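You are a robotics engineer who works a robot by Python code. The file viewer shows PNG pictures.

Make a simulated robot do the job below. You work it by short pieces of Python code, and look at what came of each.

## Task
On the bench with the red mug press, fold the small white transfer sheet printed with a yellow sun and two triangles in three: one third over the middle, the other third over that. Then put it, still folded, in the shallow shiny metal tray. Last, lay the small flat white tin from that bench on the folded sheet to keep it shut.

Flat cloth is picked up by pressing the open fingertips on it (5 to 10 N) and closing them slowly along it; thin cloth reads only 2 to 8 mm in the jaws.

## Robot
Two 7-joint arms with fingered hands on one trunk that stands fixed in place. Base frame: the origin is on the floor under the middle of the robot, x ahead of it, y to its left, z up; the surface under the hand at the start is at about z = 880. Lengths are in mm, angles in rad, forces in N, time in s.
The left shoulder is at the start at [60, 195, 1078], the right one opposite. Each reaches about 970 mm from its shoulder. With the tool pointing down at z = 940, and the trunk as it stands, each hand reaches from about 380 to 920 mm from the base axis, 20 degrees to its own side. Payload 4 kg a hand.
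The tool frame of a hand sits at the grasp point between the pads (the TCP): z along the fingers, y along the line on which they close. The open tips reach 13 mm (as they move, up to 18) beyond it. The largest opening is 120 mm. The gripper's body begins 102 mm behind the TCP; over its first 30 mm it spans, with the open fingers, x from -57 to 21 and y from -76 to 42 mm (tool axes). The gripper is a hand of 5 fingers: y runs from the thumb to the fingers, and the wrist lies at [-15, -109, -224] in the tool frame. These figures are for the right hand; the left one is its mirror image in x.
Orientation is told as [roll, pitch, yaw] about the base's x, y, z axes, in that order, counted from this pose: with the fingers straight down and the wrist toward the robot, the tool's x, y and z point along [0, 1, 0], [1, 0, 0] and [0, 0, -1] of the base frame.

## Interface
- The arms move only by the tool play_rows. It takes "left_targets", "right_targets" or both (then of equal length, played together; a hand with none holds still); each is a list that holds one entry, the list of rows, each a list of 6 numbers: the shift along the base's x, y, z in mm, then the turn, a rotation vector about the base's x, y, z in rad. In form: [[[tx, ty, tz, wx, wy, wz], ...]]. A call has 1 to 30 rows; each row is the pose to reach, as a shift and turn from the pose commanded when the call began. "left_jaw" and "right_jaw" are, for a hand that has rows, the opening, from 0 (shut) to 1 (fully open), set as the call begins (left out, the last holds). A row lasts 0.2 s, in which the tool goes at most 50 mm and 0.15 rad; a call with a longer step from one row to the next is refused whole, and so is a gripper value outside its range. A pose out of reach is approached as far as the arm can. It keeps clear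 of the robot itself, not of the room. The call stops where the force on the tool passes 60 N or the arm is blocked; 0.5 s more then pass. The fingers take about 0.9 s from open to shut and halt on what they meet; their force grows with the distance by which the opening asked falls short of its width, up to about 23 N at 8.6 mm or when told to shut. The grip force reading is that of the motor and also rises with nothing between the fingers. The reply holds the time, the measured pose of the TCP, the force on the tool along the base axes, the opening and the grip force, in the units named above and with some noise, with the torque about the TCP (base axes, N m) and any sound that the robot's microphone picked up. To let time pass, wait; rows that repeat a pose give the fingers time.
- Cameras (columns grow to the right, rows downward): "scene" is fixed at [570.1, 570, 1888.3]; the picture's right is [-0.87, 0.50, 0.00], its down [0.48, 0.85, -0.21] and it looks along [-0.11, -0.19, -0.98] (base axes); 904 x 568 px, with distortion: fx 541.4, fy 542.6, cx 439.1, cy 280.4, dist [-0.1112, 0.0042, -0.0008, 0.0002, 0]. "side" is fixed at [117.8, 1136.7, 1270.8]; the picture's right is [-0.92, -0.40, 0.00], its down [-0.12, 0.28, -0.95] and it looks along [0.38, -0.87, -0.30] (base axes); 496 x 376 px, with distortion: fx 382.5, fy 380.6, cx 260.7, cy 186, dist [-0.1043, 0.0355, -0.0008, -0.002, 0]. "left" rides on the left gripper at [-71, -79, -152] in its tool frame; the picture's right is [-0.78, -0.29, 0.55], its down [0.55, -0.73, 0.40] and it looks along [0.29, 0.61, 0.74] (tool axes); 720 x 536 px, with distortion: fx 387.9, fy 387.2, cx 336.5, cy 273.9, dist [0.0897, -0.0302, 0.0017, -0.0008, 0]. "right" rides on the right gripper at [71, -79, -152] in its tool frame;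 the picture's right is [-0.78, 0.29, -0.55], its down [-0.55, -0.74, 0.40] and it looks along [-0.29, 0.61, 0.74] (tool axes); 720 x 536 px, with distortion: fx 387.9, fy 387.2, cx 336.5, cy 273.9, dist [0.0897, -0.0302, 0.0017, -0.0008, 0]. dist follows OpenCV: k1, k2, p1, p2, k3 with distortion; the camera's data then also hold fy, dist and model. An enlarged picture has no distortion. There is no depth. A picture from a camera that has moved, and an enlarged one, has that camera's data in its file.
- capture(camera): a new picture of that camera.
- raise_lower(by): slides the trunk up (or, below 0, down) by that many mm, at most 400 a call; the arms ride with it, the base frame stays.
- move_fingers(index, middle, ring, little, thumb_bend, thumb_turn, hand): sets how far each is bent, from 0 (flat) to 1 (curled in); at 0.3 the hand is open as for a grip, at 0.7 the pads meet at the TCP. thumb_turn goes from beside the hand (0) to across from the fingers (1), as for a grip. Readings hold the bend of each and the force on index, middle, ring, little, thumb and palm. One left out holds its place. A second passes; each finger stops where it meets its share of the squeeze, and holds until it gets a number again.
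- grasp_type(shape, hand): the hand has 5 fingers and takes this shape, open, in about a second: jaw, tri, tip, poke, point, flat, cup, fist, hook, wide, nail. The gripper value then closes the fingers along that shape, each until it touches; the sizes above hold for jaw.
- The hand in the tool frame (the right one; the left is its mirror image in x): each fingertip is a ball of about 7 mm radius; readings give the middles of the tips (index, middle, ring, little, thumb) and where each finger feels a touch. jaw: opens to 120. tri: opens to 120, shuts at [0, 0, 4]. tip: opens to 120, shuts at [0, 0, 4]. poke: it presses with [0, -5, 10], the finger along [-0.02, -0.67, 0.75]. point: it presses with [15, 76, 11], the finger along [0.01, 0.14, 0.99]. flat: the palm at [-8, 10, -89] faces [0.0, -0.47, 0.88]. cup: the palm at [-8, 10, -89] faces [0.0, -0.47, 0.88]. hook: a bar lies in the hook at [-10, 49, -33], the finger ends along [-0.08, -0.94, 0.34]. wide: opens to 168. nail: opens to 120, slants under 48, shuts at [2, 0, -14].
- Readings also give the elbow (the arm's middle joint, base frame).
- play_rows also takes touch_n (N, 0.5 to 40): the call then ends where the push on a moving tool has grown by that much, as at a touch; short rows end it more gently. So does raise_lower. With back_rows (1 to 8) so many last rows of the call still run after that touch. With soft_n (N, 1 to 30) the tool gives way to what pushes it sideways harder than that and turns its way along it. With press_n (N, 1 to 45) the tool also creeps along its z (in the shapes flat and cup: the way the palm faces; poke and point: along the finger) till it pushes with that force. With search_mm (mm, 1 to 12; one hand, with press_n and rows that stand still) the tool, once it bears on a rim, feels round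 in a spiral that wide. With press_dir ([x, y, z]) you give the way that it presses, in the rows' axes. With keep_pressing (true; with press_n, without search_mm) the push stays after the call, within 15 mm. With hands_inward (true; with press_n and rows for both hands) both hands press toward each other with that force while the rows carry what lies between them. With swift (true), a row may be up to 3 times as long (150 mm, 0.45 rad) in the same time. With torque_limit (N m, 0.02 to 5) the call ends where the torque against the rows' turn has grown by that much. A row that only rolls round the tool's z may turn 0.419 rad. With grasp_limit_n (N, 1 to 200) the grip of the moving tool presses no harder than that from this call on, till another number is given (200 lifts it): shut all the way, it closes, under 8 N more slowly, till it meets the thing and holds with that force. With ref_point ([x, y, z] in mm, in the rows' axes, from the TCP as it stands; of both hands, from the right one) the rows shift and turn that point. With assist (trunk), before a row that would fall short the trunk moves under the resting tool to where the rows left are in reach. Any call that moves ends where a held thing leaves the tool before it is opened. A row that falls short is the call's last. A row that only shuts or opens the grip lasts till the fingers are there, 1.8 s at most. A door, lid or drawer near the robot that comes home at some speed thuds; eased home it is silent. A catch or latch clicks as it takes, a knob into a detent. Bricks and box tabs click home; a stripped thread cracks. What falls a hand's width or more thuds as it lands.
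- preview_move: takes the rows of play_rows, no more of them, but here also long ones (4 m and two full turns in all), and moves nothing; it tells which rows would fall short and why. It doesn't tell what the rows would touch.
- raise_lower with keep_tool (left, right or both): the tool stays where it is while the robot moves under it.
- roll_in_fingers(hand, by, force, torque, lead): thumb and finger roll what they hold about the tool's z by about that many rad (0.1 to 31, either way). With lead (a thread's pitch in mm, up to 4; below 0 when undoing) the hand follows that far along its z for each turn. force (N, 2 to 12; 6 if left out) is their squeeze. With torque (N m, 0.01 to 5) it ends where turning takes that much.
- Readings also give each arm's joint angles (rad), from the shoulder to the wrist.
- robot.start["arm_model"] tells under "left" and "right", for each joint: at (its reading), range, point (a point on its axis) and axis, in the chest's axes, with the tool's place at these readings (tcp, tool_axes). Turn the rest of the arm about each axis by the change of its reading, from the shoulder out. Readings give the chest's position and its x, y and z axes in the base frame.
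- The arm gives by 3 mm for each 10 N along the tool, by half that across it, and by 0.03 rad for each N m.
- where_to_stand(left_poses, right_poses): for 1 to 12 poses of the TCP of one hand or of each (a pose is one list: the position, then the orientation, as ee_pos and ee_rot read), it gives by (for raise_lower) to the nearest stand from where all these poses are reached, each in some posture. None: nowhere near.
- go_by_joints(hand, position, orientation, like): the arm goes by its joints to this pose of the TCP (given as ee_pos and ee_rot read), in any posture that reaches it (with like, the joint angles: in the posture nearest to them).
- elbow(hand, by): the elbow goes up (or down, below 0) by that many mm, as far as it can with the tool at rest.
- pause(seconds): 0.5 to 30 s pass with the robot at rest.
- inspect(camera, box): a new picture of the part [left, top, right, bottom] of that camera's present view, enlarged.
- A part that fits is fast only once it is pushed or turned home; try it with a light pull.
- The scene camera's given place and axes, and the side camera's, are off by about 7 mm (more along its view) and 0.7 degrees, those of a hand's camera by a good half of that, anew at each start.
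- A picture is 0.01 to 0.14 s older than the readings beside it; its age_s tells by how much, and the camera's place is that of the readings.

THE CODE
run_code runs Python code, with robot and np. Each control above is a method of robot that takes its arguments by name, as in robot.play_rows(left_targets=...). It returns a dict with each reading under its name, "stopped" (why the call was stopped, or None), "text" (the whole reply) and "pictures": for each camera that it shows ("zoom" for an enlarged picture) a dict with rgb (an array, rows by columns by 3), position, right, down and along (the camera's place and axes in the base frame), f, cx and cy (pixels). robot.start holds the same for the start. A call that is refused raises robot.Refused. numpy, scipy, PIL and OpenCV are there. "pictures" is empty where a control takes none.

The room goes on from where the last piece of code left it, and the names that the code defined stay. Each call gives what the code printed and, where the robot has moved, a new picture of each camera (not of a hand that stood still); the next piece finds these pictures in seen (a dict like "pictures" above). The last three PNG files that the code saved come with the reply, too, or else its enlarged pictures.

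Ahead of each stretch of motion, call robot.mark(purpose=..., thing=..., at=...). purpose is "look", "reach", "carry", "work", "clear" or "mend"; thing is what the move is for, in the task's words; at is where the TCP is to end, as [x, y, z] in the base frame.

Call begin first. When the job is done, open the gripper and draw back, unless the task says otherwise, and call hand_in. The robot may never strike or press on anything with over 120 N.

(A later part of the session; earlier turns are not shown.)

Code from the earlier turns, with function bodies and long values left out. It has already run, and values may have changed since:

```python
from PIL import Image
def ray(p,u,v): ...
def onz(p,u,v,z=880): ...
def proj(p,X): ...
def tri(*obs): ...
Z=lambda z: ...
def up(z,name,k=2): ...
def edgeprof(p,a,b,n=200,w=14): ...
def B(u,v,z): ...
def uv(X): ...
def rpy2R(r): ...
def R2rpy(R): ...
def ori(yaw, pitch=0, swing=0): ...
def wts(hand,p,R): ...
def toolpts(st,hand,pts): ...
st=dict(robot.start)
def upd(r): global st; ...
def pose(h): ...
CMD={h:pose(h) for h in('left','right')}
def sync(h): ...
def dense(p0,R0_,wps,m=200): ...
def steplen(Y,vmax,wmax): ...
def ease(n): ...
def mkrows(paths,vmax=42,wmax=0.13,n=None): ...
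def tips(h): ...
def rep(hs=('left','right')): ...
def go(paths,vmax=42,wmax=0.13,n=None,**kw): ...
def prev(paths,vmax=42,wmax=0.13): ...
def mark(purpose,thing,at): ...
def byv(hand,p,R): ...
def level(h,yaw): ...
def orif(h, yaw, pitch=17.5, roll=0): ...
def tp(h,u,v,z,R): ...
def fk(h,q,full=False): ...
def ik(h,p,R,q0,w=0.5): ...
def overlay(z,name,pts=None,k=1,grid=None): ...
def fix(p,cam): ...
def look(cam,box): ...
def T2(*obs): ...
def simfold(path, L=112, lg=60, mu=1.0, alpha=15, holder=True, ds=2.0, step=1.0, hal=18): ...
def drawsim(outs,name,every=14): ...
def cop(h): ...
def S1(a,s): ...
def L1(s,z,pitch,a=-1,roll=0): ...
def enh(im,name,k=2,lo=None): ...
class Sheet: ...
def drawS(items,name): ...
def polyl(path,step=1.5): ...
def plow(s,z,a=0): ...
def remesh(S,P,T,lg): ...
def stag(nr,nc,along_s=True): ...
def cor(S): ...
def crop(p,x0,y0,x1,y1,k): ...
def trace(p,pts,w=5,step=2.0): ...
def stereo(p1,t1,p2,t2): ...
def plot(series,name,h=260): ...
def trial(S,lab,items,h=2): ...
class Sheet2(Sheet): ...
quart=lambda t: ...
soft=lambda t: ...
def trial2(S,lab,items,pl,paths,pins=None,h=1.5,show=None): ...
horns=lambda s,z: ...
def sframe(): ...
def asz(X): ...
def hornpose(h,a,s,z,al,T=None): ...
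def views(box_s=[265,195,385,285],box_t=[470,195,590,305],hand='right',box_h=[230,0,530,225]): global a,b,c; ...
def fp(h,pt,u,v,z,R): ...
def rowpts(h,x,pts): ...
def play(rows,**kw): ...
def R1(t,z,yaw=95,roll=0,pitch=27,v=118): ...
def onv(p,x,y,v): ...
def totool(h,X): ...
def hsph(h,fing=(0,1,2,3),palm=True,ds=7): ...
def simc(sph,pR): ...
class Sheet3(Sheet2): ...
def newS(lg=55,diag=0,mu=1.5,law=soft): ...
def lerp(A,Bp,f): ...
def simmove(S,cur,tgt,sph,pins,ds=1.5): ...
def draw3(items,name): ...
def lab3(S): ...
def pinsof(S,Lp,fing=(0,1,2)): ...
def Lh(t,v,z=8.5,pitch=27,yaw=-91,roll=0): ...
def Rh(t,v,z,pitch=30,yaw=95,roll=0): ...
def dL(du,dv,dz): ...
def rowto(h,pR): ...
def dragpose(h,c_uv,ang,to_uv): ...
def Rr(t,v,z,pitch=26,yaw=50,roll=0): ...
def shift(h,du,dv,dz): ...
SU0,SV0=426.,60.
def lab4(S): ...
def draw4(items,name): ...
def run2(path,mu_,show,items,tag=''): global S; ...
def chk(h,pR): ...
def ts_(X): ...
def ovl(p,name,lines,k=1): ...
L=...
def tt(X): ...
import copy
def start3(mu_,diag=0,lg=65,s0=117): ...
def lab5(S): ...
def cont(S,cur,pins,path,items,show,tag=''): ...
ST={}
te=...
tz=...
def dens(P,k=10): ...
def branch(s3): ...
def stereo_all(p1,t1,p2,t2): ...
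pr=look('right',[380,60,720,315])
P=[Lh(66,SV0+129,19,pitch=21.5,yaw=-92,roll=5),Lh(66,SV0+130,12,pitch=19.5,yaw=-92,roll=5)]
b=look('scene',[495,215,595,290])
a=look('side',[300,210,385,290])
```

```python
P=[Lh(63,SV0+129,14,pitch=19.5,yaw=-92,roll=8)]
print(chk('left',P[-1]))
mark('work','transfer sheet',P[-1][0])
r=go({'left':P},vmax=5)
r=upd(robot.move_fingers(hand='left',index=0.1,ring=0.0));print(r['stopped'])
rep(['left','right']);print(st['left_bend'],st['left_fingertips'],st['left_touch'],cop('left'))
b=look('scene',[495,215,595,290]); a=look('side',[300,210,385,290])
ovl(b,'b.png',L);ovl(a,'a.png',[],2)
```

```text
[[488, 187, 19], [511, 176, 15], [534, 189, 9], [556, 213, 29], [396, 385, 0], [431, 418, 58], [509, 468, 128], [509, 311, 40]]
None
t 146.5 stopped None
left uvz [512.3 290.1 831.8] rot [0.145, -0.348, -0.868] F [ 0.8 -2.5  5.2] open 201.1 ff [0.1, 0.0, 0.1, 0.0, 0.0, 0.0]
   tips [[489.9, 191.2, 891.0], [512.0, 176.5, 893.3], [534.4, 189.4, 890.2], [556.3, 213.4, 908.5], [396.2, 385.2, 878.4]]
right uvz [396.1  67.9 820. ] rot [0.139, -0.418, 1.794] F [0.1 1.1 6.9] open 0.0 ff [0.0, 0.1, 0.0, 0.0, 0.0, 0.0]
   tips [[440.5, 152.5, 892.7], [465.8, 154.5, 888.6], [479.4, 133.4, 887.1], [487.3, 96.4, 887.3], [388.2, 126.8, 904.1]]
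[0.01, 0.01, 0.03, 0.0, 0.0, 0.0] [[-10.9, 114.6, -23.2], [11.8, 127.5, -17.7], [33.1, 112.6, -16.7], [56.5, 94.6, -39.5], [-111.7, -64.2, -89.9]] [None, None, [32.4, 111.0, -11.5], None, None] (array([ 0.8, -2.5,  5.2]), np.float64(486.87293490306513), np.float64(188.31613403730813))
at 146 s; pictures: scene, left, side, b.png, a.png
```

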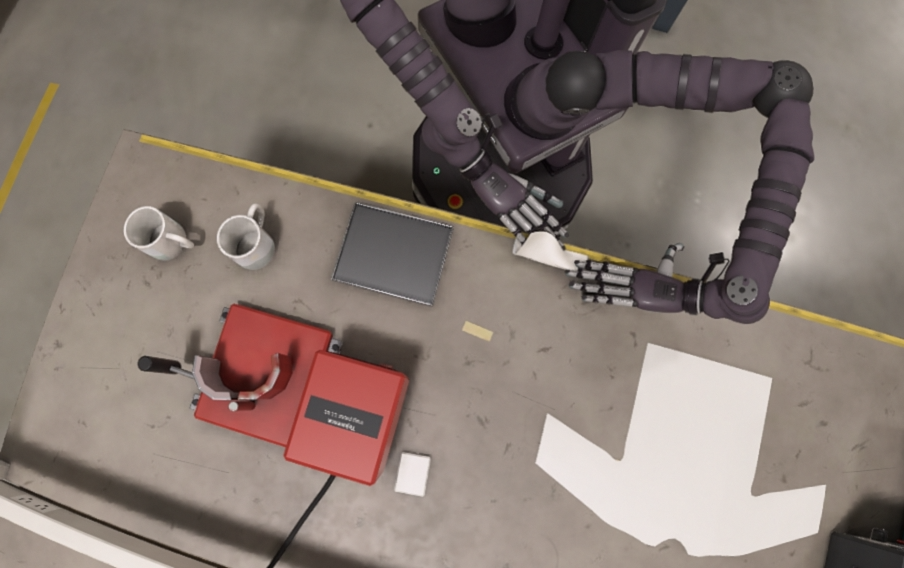

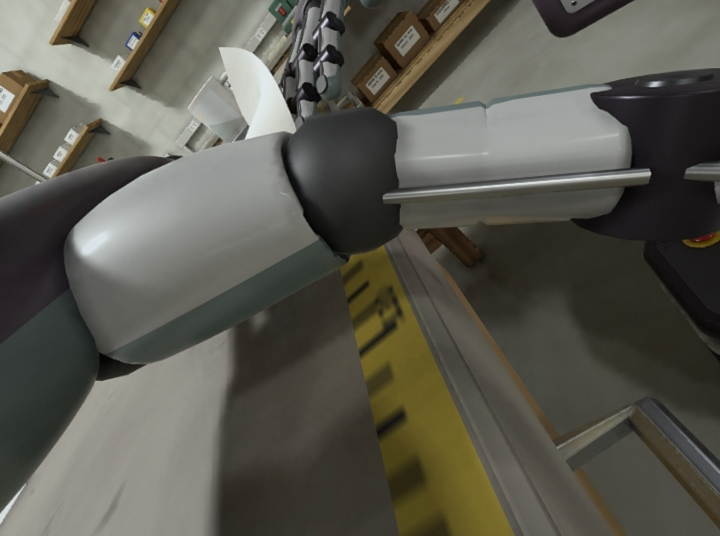

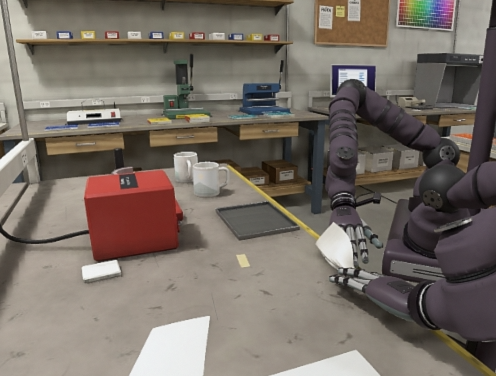

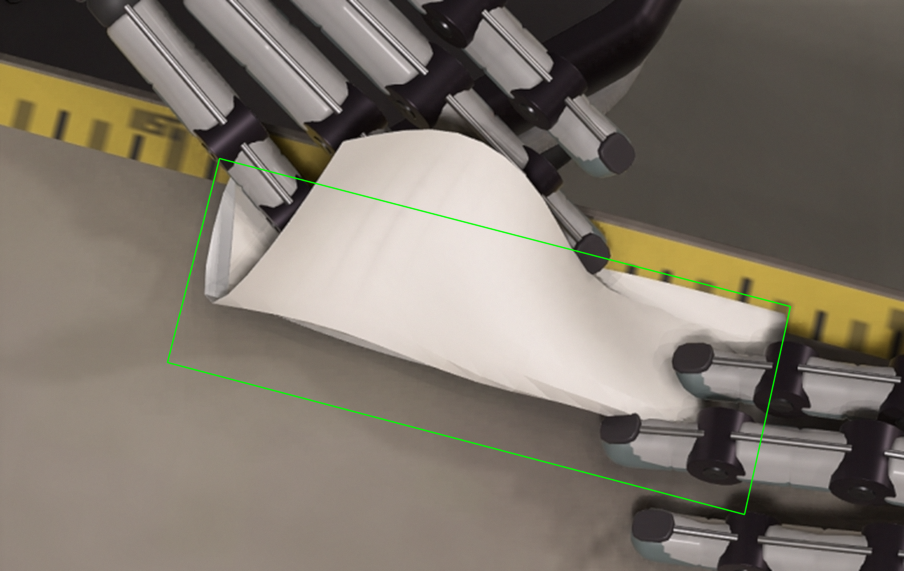

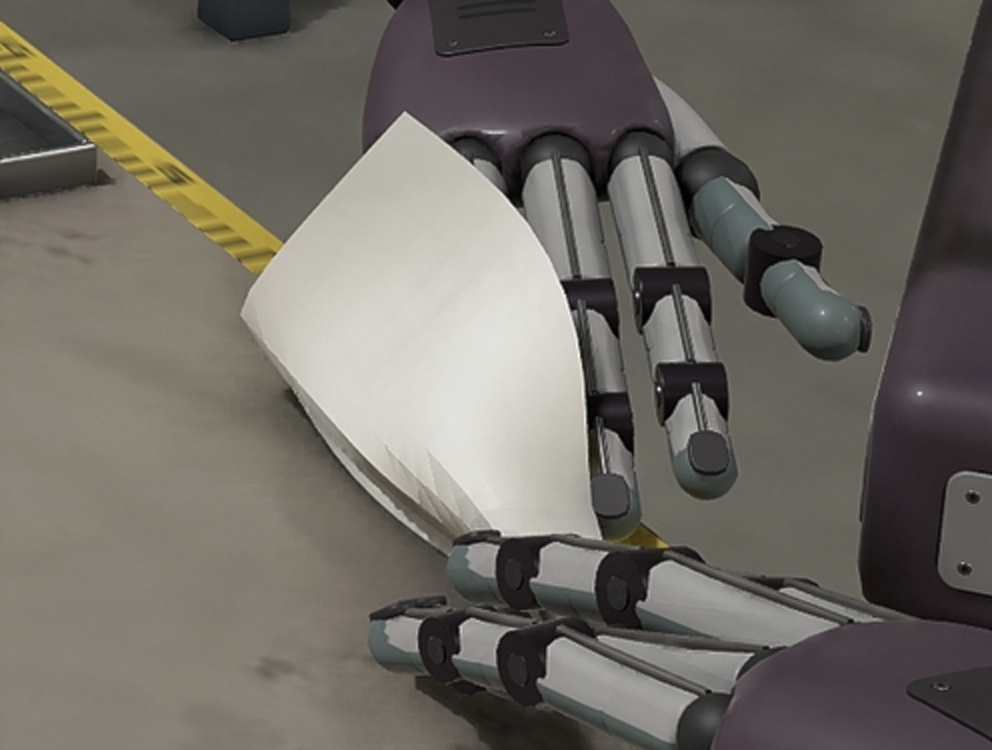

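```python
z4=look('scene',[545,245,590,280]);im=z4['rgb'].astype(float)
im2=np.clip((im-140)*2.4,0,255).astype(np.uint8);Image.fromarray(im2).save('b.png')
z5=look('side',[318,245,378,290]);overlay(z5,'a.png',pts=[],k=2)
z6=look('right',[380,110,560,245]);overlay(z6,'c.png',pts=[])
```

```text
at 146 s; pictures: b.png, a.png, c.png
```

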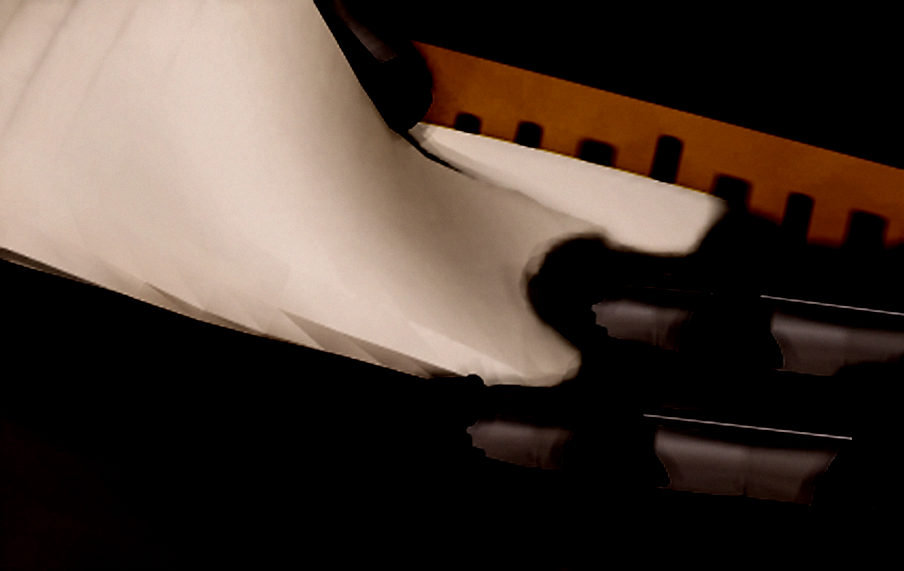

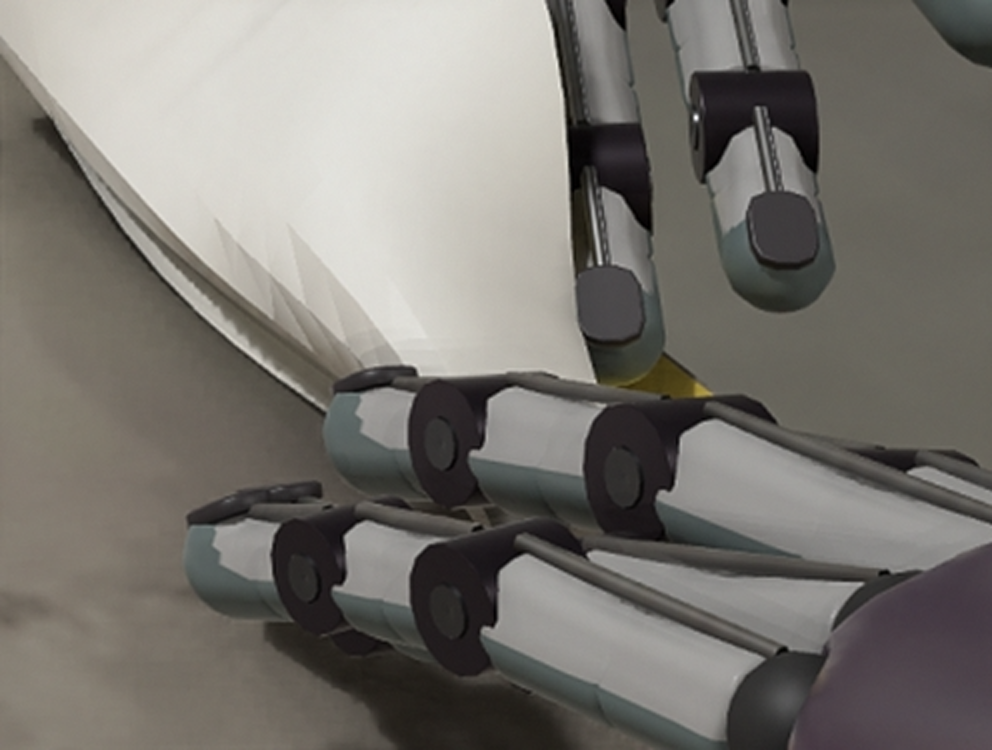

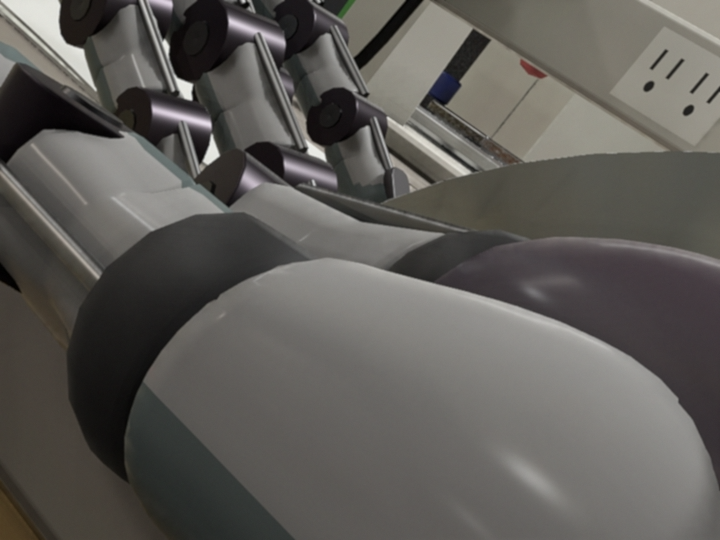

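```python
sync('left')
tipL=np.array(st['left_fingertips'][0]);c0=tips('left')[0];print(c0)
P=[fp('left',tipL,c0[0]-2,c0[1]-.5,c0[2]-2.5,orif('left',-91,15,18)),fp('left',tipL,c0[0]-4,c0[1]-1,c0[2]-5,orif('left',-90,10,28))]
print(chk('left',CMD['left']));print(chk('left',P[-1]))
prev({'left':P},vmax=20,wmax=.07)
print(chk('right',CMD['right']))
```

```text
[489.9 191.2 891. ]
[[490, 191, 11], [512, 176, 13], [534, 189, 10], [556, 213, 28], [396, 385, -2], [430, 419, 57], [510, 470, 125], [509, 311, 39]]
[[486, 190, 6], [507, 177, 14], [528, 191, 21], [540, 213, 49], [381, 378, -11], [389, 403, 60], [434, 445, 158], [481, 305, 56]]
8 every row is in reach
left fingertips at the last pose, as now bent (base frame): [[209.0, 478.0, 883.0], [234.0, 484.0, 892.0], [238.0, 508.0, 899.0], [230.0, 531.0, 927.0], [1.0, 535.0, 868.0]]
[[439, 153, 13], [465, 155, 8], [478, 134, 7], [486, 97, 7], [387, 128, 24], [280, -21, 54], [334, -116, 96], [398, 36, 23]]
at 146 s; pictures: scene, side
```

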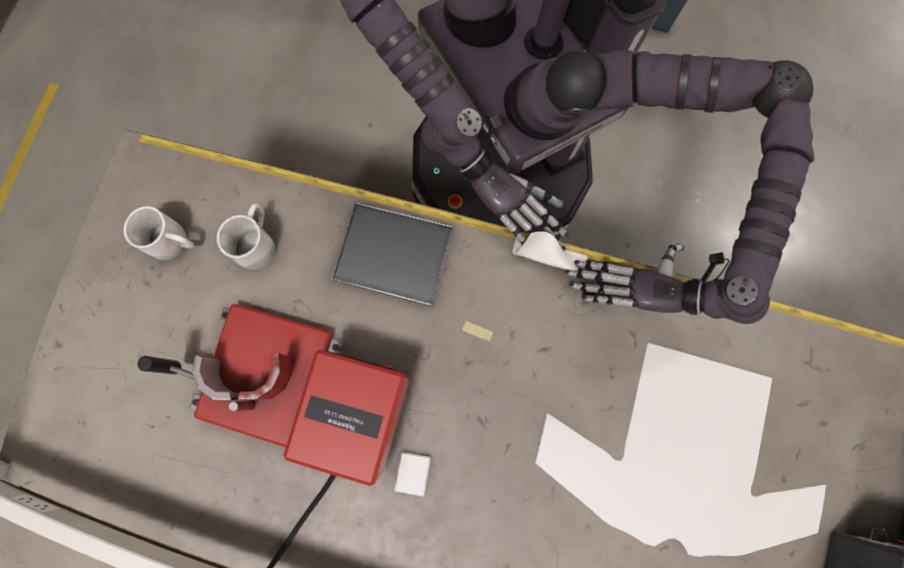

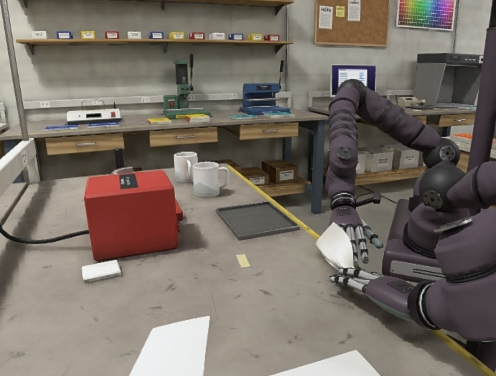

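```python
P=[fp('left',tipL,c0[0]-1.5,c0[1]-.5,c0[2]-2.5,orif('left',-90,15,17)),fp('left',tipL,c0[0]-3,c0[1]-1,c0[2]-5,orif('left',-88,11,26))]
mark('work','transfer sheet',P[-1][0])
r=go({'left':P},vmax=20,wmax=.07)
rep(['left'])
r=play({'left':np.zeros((4,6))},press_n=9,press_dir=[0,0,-1],keep_pressing=True)
rep(['left','right']);print(st['left_bend'],st['left_fingertips'],st['left_touch'],cop('left'))
b=look('scene',[495,215,595,290]); a=look('side',[300,210,385,290])
ovl(b,'b.png',L);ovl(a,'a.png',[],2)
```

```text
t 148.7 stopped None
left uvz [512.7 297.6 850.7] rot [0.455, -0.192, -0.827] F [1.3 0.6 7.7] open 202.1 ff [0.0, 0.0, 0.0, 0.0, 0.0, 0.0]
   tips [[489.5, 187.6, 889.7], [513.2, 178.2, 896.8], [530.7, 191.9, 901.2], [542.7, 214.9, 928.0], [375.9, 372.4, 869.5]]
t 150.2 stopped None
left uvz [512.9 297.2 850.5] rot [0.455, -0.193, -0.827] F [0.7 1.4 8.1] open 202.3 ff [0.0, 0.0, 0.1, 0.1, 0.1, 0.1]
   tips [[489.6, 187.2, 889.6], [513.4, 177.8, 896.7], [530.9, 191.5, 901.1], [542.8, 214.6, 927.8], [376.0, 372.0, 869.3]]
right uvz [396.   68.6 820.9] rot [0.139, -0.418, 1.793] F [-0.7 -2.   7.7] open 0.0 ff [0.0, 0.1, 0.1, 0.1, 0.1, 0.1]
   tips [[440.5, 153.2, 893.6], [467.4, 154.4, 890.3], [479.3, 134.1, 888.0], [486.9, 98.0, 888.0], [388.2, 127.5, 905.0]]
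[0.0, 0.01, 0.03, 0.0, 0.0, 0.0] [[-9.2, 116.3, -23.6], [14.8, 125.9, -17.8], [33.1, 112.6, -16.7], [56.5, 94.6, -39.5], [-111.7, -64.2, -89.9]] [None, None, [32.4, 111.0, -11.5], None, None] (array([0.7, 1.4, 8.1]), np.float64(487.5047311187149), np.float64(183.6234094754592))
at 150 s; pictures: scene, left, side, b.png, a.png
```

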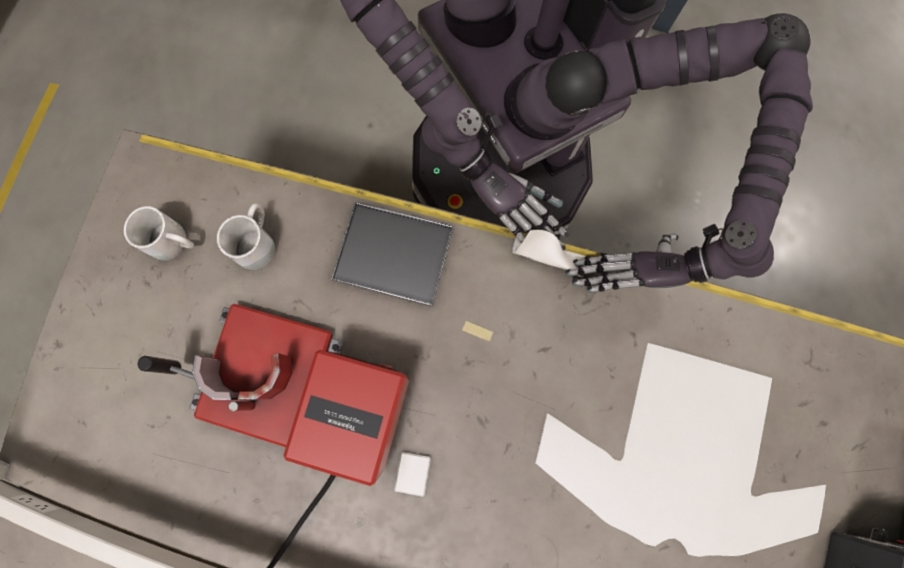

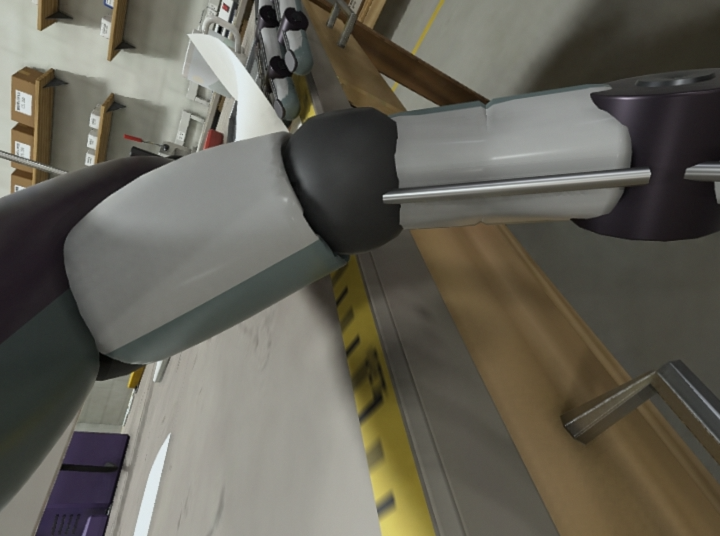

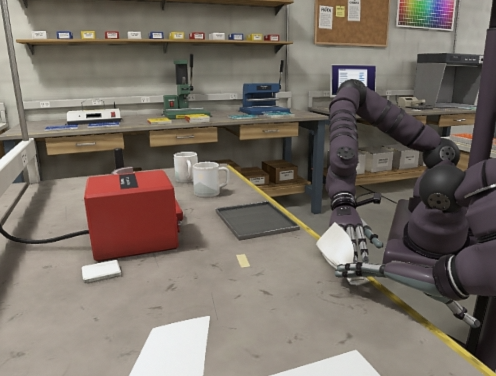

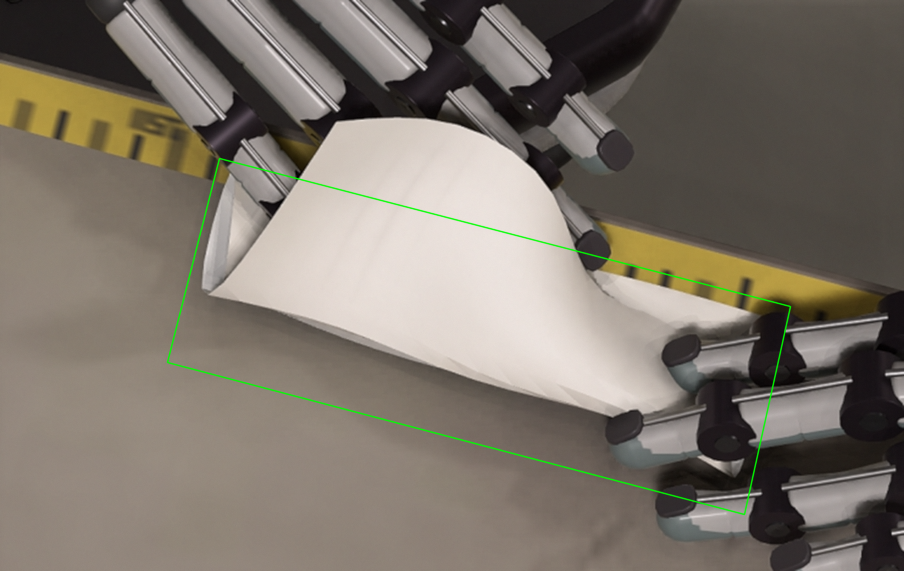

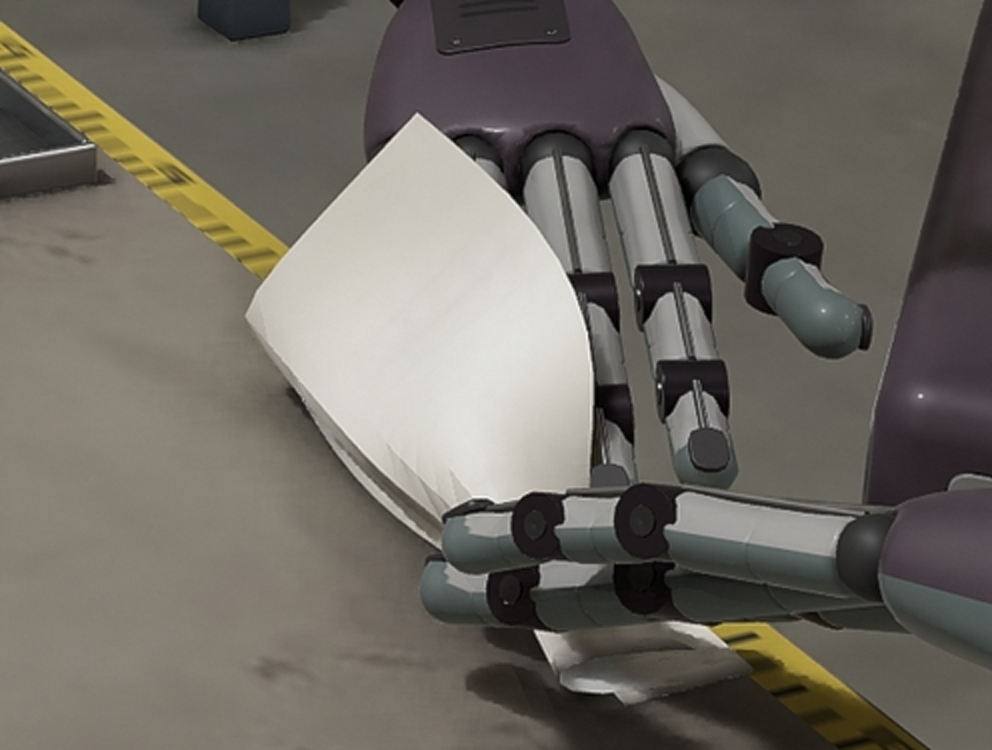

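```python
z5=look('side',[335,265,380,295]);overlay(z5,'a.png',pts=[],k=2)
z4=look('scene',[555,245,600,280]);overlay(z4,'b.png',pts=[])
z6=look('left',[160,10,360,160]);overlay(z6,'c.png',pts=[])
for q in [(560,680),(620,702),(752,668),(535,632)]: print(q,ts_(onv(a,q[0]/2,q[1]/2,SV0+149)))
```

```text
(560, 680) [ 85.4 149.    8.1]
(620, 702) [ 70.3 149.   -0.4]
(752, 668) [ 38.1 149.    0.2]
(535, 632) [ 92.4 149.   20.7]
at 150 s; pictures: a.png, b.png, c.png
```

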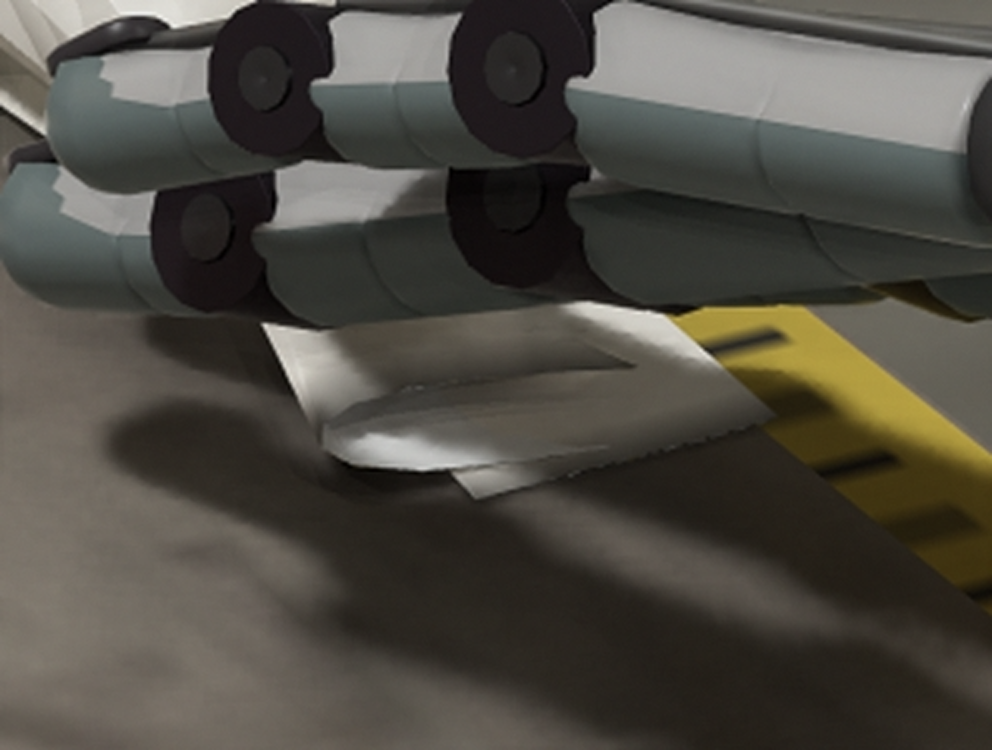

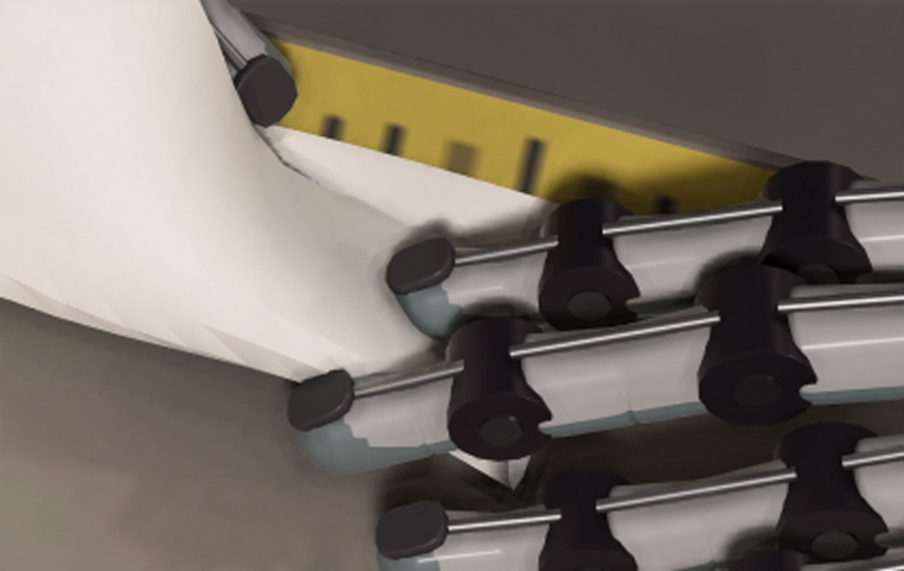

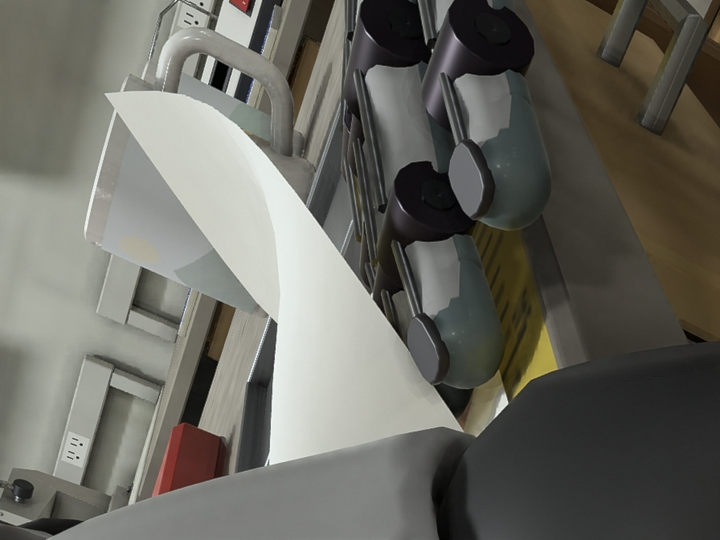

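```python
print(ts_(uv(onz(z5,635/2,367/2,883))),ts_(uv(onz(z5,325/2,435/2,888))),ts_(uv(onz(z5,475/2,497/2,881))),ts_(uv(onz(z5,775/2,420/2,881))))
def Jr(t,s,z,yaw=90,pitch=0,swing=0,pt=(0,0,0)): return fp('right',pt,SU0+t,SV0+s,880+z,ori(yaw,pitch,swing))
sync('right')
PX=[Rh(57,SV0+31,11,pitch=24,yaw=62,roll=-7),Rh(44,SV0+2,14,pitch=23,yaw=67,roll=-6),Rh(42,SV0-32,30,pitch=19,yaw=76,roll=-4),Rh(60,SV0-55,75,pitch=8,yaw=85,roll=0)]
for p_ in PX: print(chk('right',p_), np.round(ts_(uv(p_[0]))))
prev({'right':PX})
for pit in (0,-15,-25):
    for yw in (90,):
        pR=Jr(60,60,12+(-pit)*.8,yw,pit)
        print(pit,yw);prev({'right':PX+[Jr(60,20,110,yw,pit),Jr(60,60,100,yw,pit),pR]},vmax=400,wmax=1)
```

```text
[ 47.9 142.4   3. ] [ 84.8 148.4   8. ] [ 71.4 152.1   1. ] [ 39.5 151.4   1. ]
[[436, 145, 16], [463, 147, 13], [475, 127, 11], [483, 91, 11], [384, 119, 28], [279, -32, 59], [334, -125, 101], [397, 27, 28]] [-33.  -0. -56.]
[[418, 112, 18], [445, 116, 15], [459, 97, 13], [470, 62, 14], [369, 81, 29], [278, -77, 63], [340, -164, 108], [389, -9, 32]] [-42. -39. -53.]
[[409, 69, 30], [434, 77, 26], [451, 61, 26], [468, 28, 30], [365, 32, 43], [300, -137, 89], [375, -209, 141], [400, -54, 53]] [-35. -91. -34.]
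[[421, 35, 65], [445, 46, 61], [465, 33, 65], [486, 5, 75], [383, -6, 85], [343, -170, 162], [425, -217, 229], [430, -81, 112]] [  -3. -138.   23.]
7 every row is in reach
right fingertips at the last pose, as now bent (base frame): [[273.0, 322.0, 939.0], [282.0, 346.0, 934.0], [306.0, 352.0, 937.0], [341.0, 346.0, 949.0], [275.0, 266.0, 961.0]]
0 90
2 every row is in reach
right fingertips at the last pose, as now bent (base frame): [[168.0, 502.0, 912.0], [176.0, 527.0, 905.0], [199.0, 535.0, 910.0], [233.0, 534.0, 925.0], [172.0, 450.0, 940.0]]
-15 90
2 every row is in reach
right fingertips at the last pose, as now bent (base frame): [[166.0, 504.0, 892.0], [176.0, 527.0, 883.0], [197.0, 536.0, 891.0], [228.0, 538.0, 912.0], [165.0, 457.0, 930.0]]
-25 90
2 every row is in reach
right fingertips at the last pose, as now bent (base frame): [[168.0, 502.0, 880.0], [179.0, 524.0, 869.0], [200.0, 534.0, 878.0], [227.0, 539.0, 902.0], [162.0, 460.0, 922.0]]
at 150 s; pictures: scene, side
```

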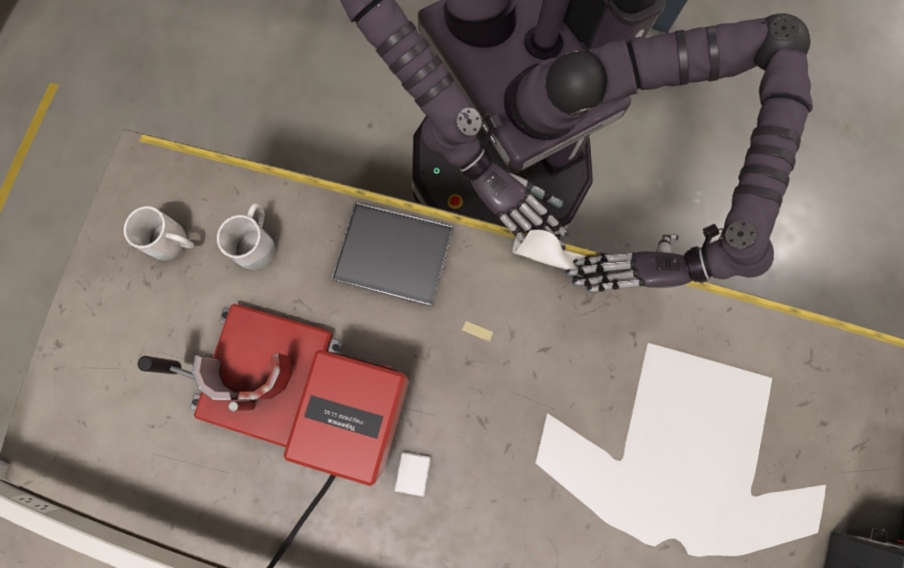

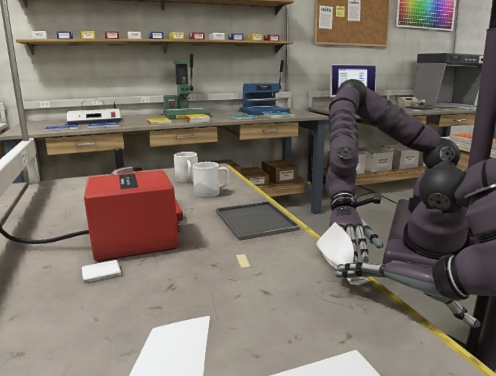

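```python
PX=[Rh(60,SV0+36.5,13,pitch=24,yaw=61.5,roll=-7),Rh(53,SV0+23,15,pitch=24,yaw=63,roll=-7),Rh(43,SV0+2,16,pitch=23,yaw=67,roll=-6),Rh(42,SV0-32,30,pitch=19,yaw=76,roll=-4),Rh(60,SV0-55,75,pitch=8,yaw=85,roll=0)]
mark('clear','transfer sheet',PX[-1][0])
r=go({'right':PX},vmax=14,wmax=.08)
rep(['left','right'])
b=look('scene',[495,215,595,290]); a=look('side',[300,210,385,290])
ovl(b,'b.png',L);ovl(a,'a.png',[],2)
```

```text
t 153.9 stopped None
left uvz [514.  296.3 848.9] rot [0.46, -0.192, -0.834] F [-0.9 -0.1  8.5] open 202.3 ff [0.1, 0.1, 0.0, 0.0, 0.0, 0.0]
   tips [[490.3, 186.2, 888.2], [511.0, 175.8, 895.7], [531.1, 190.5, 899.5], [543.1, 213.5, 926.3], [377.5, 372.0, 867.0]]
right uvz [420.2 -77.1 898.8] rot [0.014, -0.125, 2.259] F [ 0.2 -0.4 -0.6] open 0.0 ff [0.0, 0.0, 0.1, 0.1, 0.0, 0.1]
   tips [[420.3, 35.8, 939.8], [443.3, 46.0, 934.4], [463.8, 33.6, 938.4], [486.2, 5.2, 948.5], [382.1, -4.4, 961.0]]
at 154 s; pictures: scene, right, side, b.png, a.png
```

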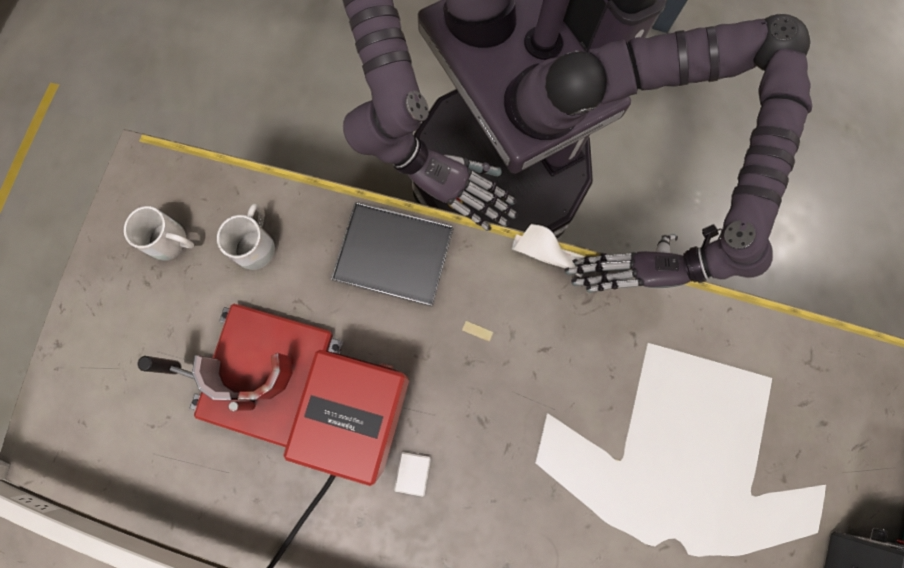

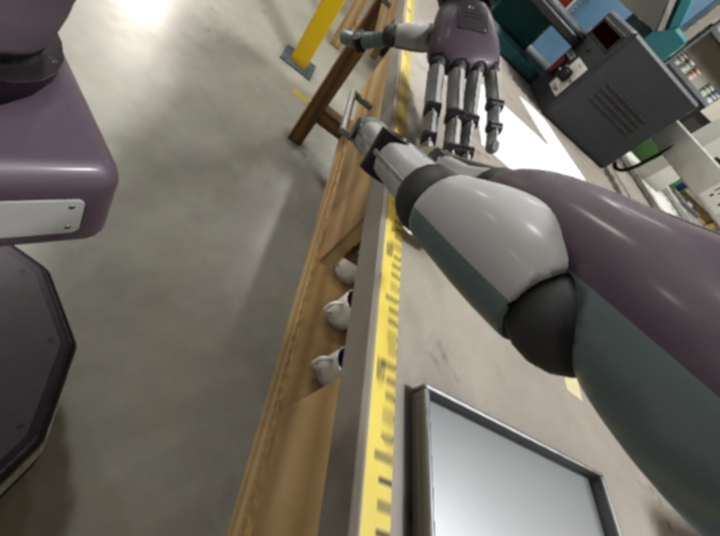

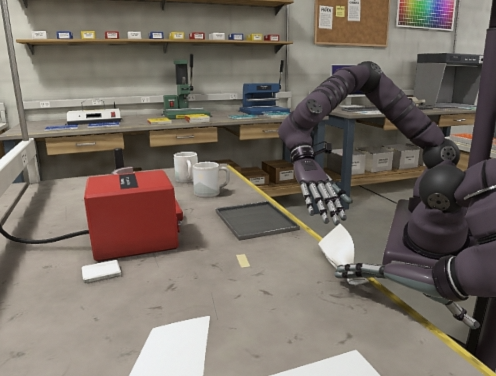

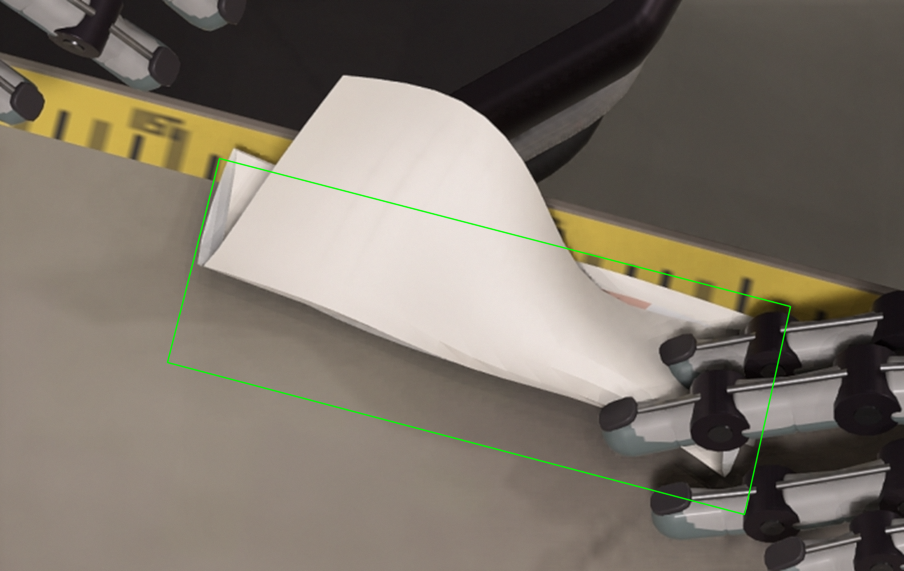

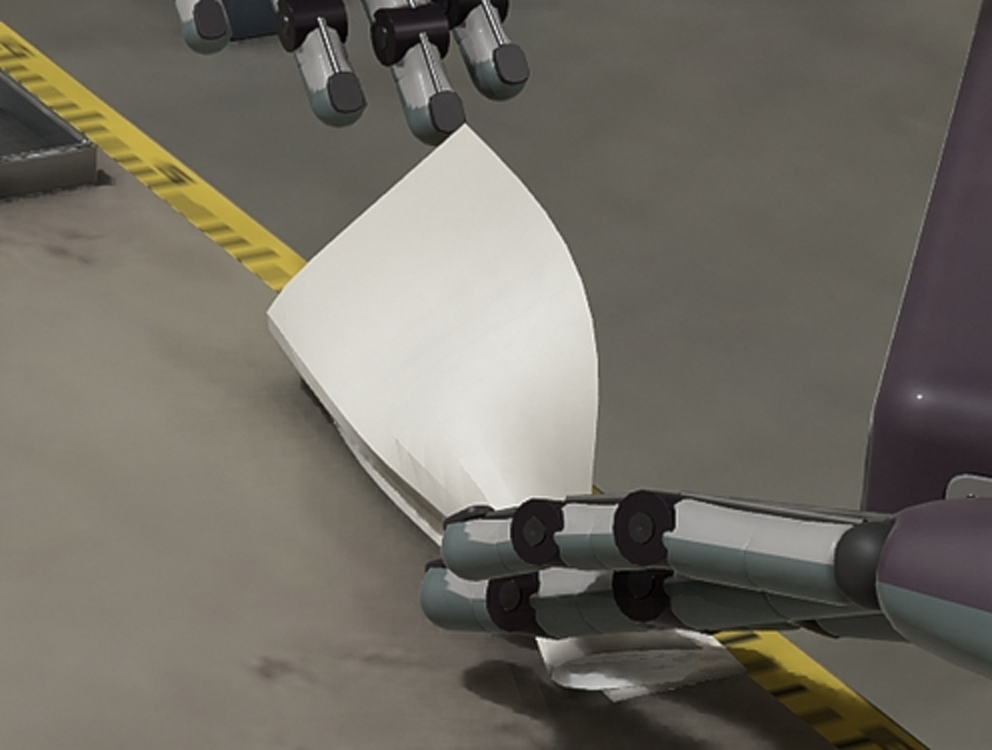

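```python
pl=look('left',[170,0,370,150]);overlay(pl,'c.png',pts=[])
z4=look('scene',[505,220,560,262]);overlay(z4,'b.png',pts=[])
print('A',ts_(T2((a,465/2,124/2),(b,343,76))[0]),T2((a,465/2,124/2),(b,343,76))[1])
print('Bk',ts_(T2((a,267/2,313/2),(b,203,266))[0]),T2((a,267/2,313/2),(b,203,266))[1])
print('nearV right',ts_(uv(onz(b,235,149,881))),'mid',ts_(uv(onz(b,585,264,881))),ts_(uv(onz(b,735,311,881))))
pr=look('right',[340,0,560,260]);overlay(pr,'a.png',pts=[])
```

```text
A [31.5 20.5 69.1] [0.9, 0.9]
Bk [71.3  2.2 18.9] [0.9, 0.9]
nearV right [34.1  3.6  1. ] mid [40.4 97.2  1. ] [ 42.4 136.8   1. ]
at 154 s; pictures: c.png, b.png, a.png
```

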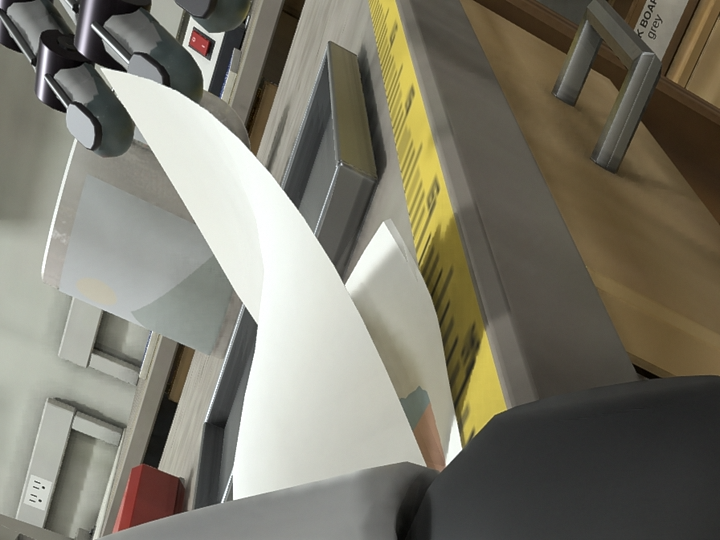

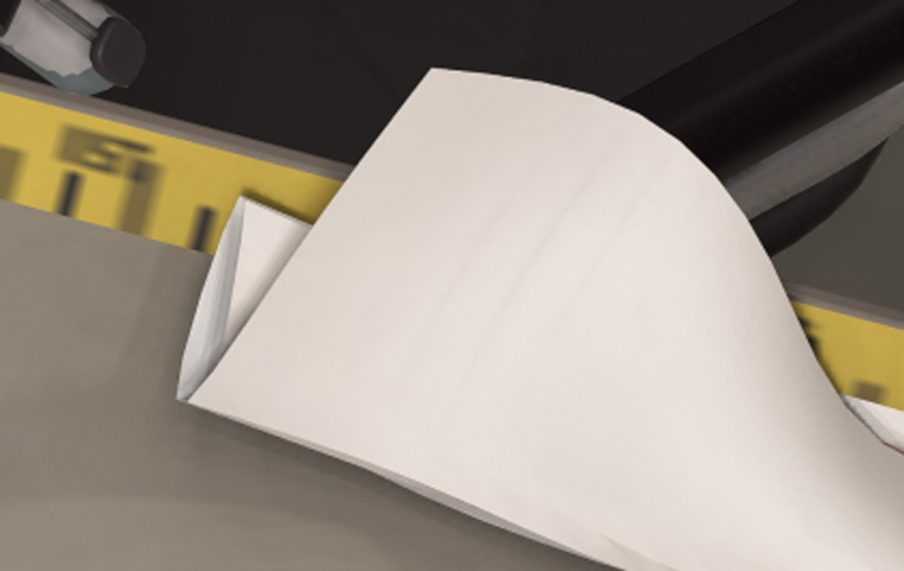

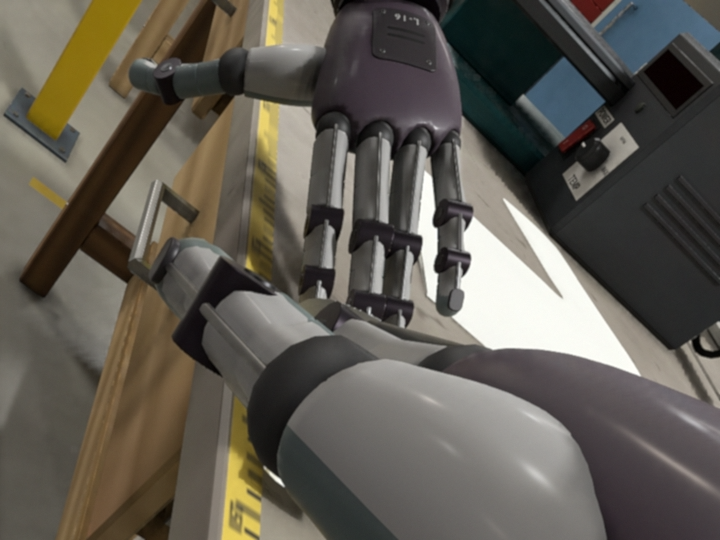

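```python
print(Sheet3.mut if hasattr(Sheet3,'mut') else None)
def steps(S,Cf,pinsf,n):
    S.fmax=0
    for i in range(1,n+1):
        C=np.array(Cf(i/n),float);S.step(C,pinsf(i/n),it=8)
        if S.con is not None:
            S.F=[np.round(-(S.con[3]*S.con[4][:,None])[S.con[0]==k].sum(0),2) for k in range(len(C))];S.fmax=max(S.fmax,max(np.linalg.norm(f) for f in S.F))
    return C
def mat(S,t,s):
    j,bw,_=S.pin(t-75,s);return bw@S.X[S.T[j]]+[75,0,0]
def pinto(S,t,s,P):
    j,bw,_=S.pin(t-75,s);return (j,bw,np.array(P,float)-[75,0,0])
def lab6(S): return 'F%.2f '%S.fmax+' '.join('(%d,%d,%d)'%(S.X[i,0]+75,S.X[i,1],S.X[i,2]) for i in (72,74,76,78,80,45,47,49,51,53))
S,cur,pins=branch(ST[0]);S.fr=[];S.prevC=None
FAR=[[0,500,300,7]]*3
m1=mat(S,122,131);m2=mat(S,150,0)
pb=[S.pin(66-75,126),S.pin(40-75,120),S.pin(40-75,146),S.pin(37.5-75,5)]
items=[]
C=steps(S,lambda f:FAR,lambda f:pb+[pinto(S,122,131,m1*(1-f)+f*np.array([66,126,1]))],20);items.append(('pinned '+lab6(S),S.X.copy(),S.E,C));print(items[-1][0])
PL=pb[:3]+[pinto(S,122,131,[66,126,1])]
S1=copy.deepcopy(S);m2=mat(S,150,0)
C=steps(S,lambda f:FAR,lambda f:PL+pb[3:]+[pinto(S,150,0,m2*(1-f)+f*np.array([37,19,69]))],20);items.append(('forced '+lab6(S),S.X.copy(),S.E,C));print(items[-1][0])
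C=steps(S,lambda f:FAR,lambda f:PL,20);items.append(('free '+lab6(S),S.X.copy(),S.E,C));print(items[-1][0])
S2=copy.deepcopy(S)
draw4(items,'a.png')
```

```text
0.6
pinned F0.00 (27,43,79) (38,74,61) (44,101,36) (38,106,0) (35,142,7) (57,14,45) (73,44,31) (88,76,17) (94,111,5) (90,146,13)
forced F0.00 (37,19,68) (37,49,46) (38,77,21) (38,107,0) (36,145,0) (67,9,45) (80,41,31) (89,75,19) (93,110,6) (91,146,13)
free F0.00 (25,139,92) (41,137,58) (48,124,24) (48,97,0) (32,131,2) (45,92,101) (64,93,69) (82,95,36) (89,116,17) (79,149,18)
at 154 s; pictures: a.png
```

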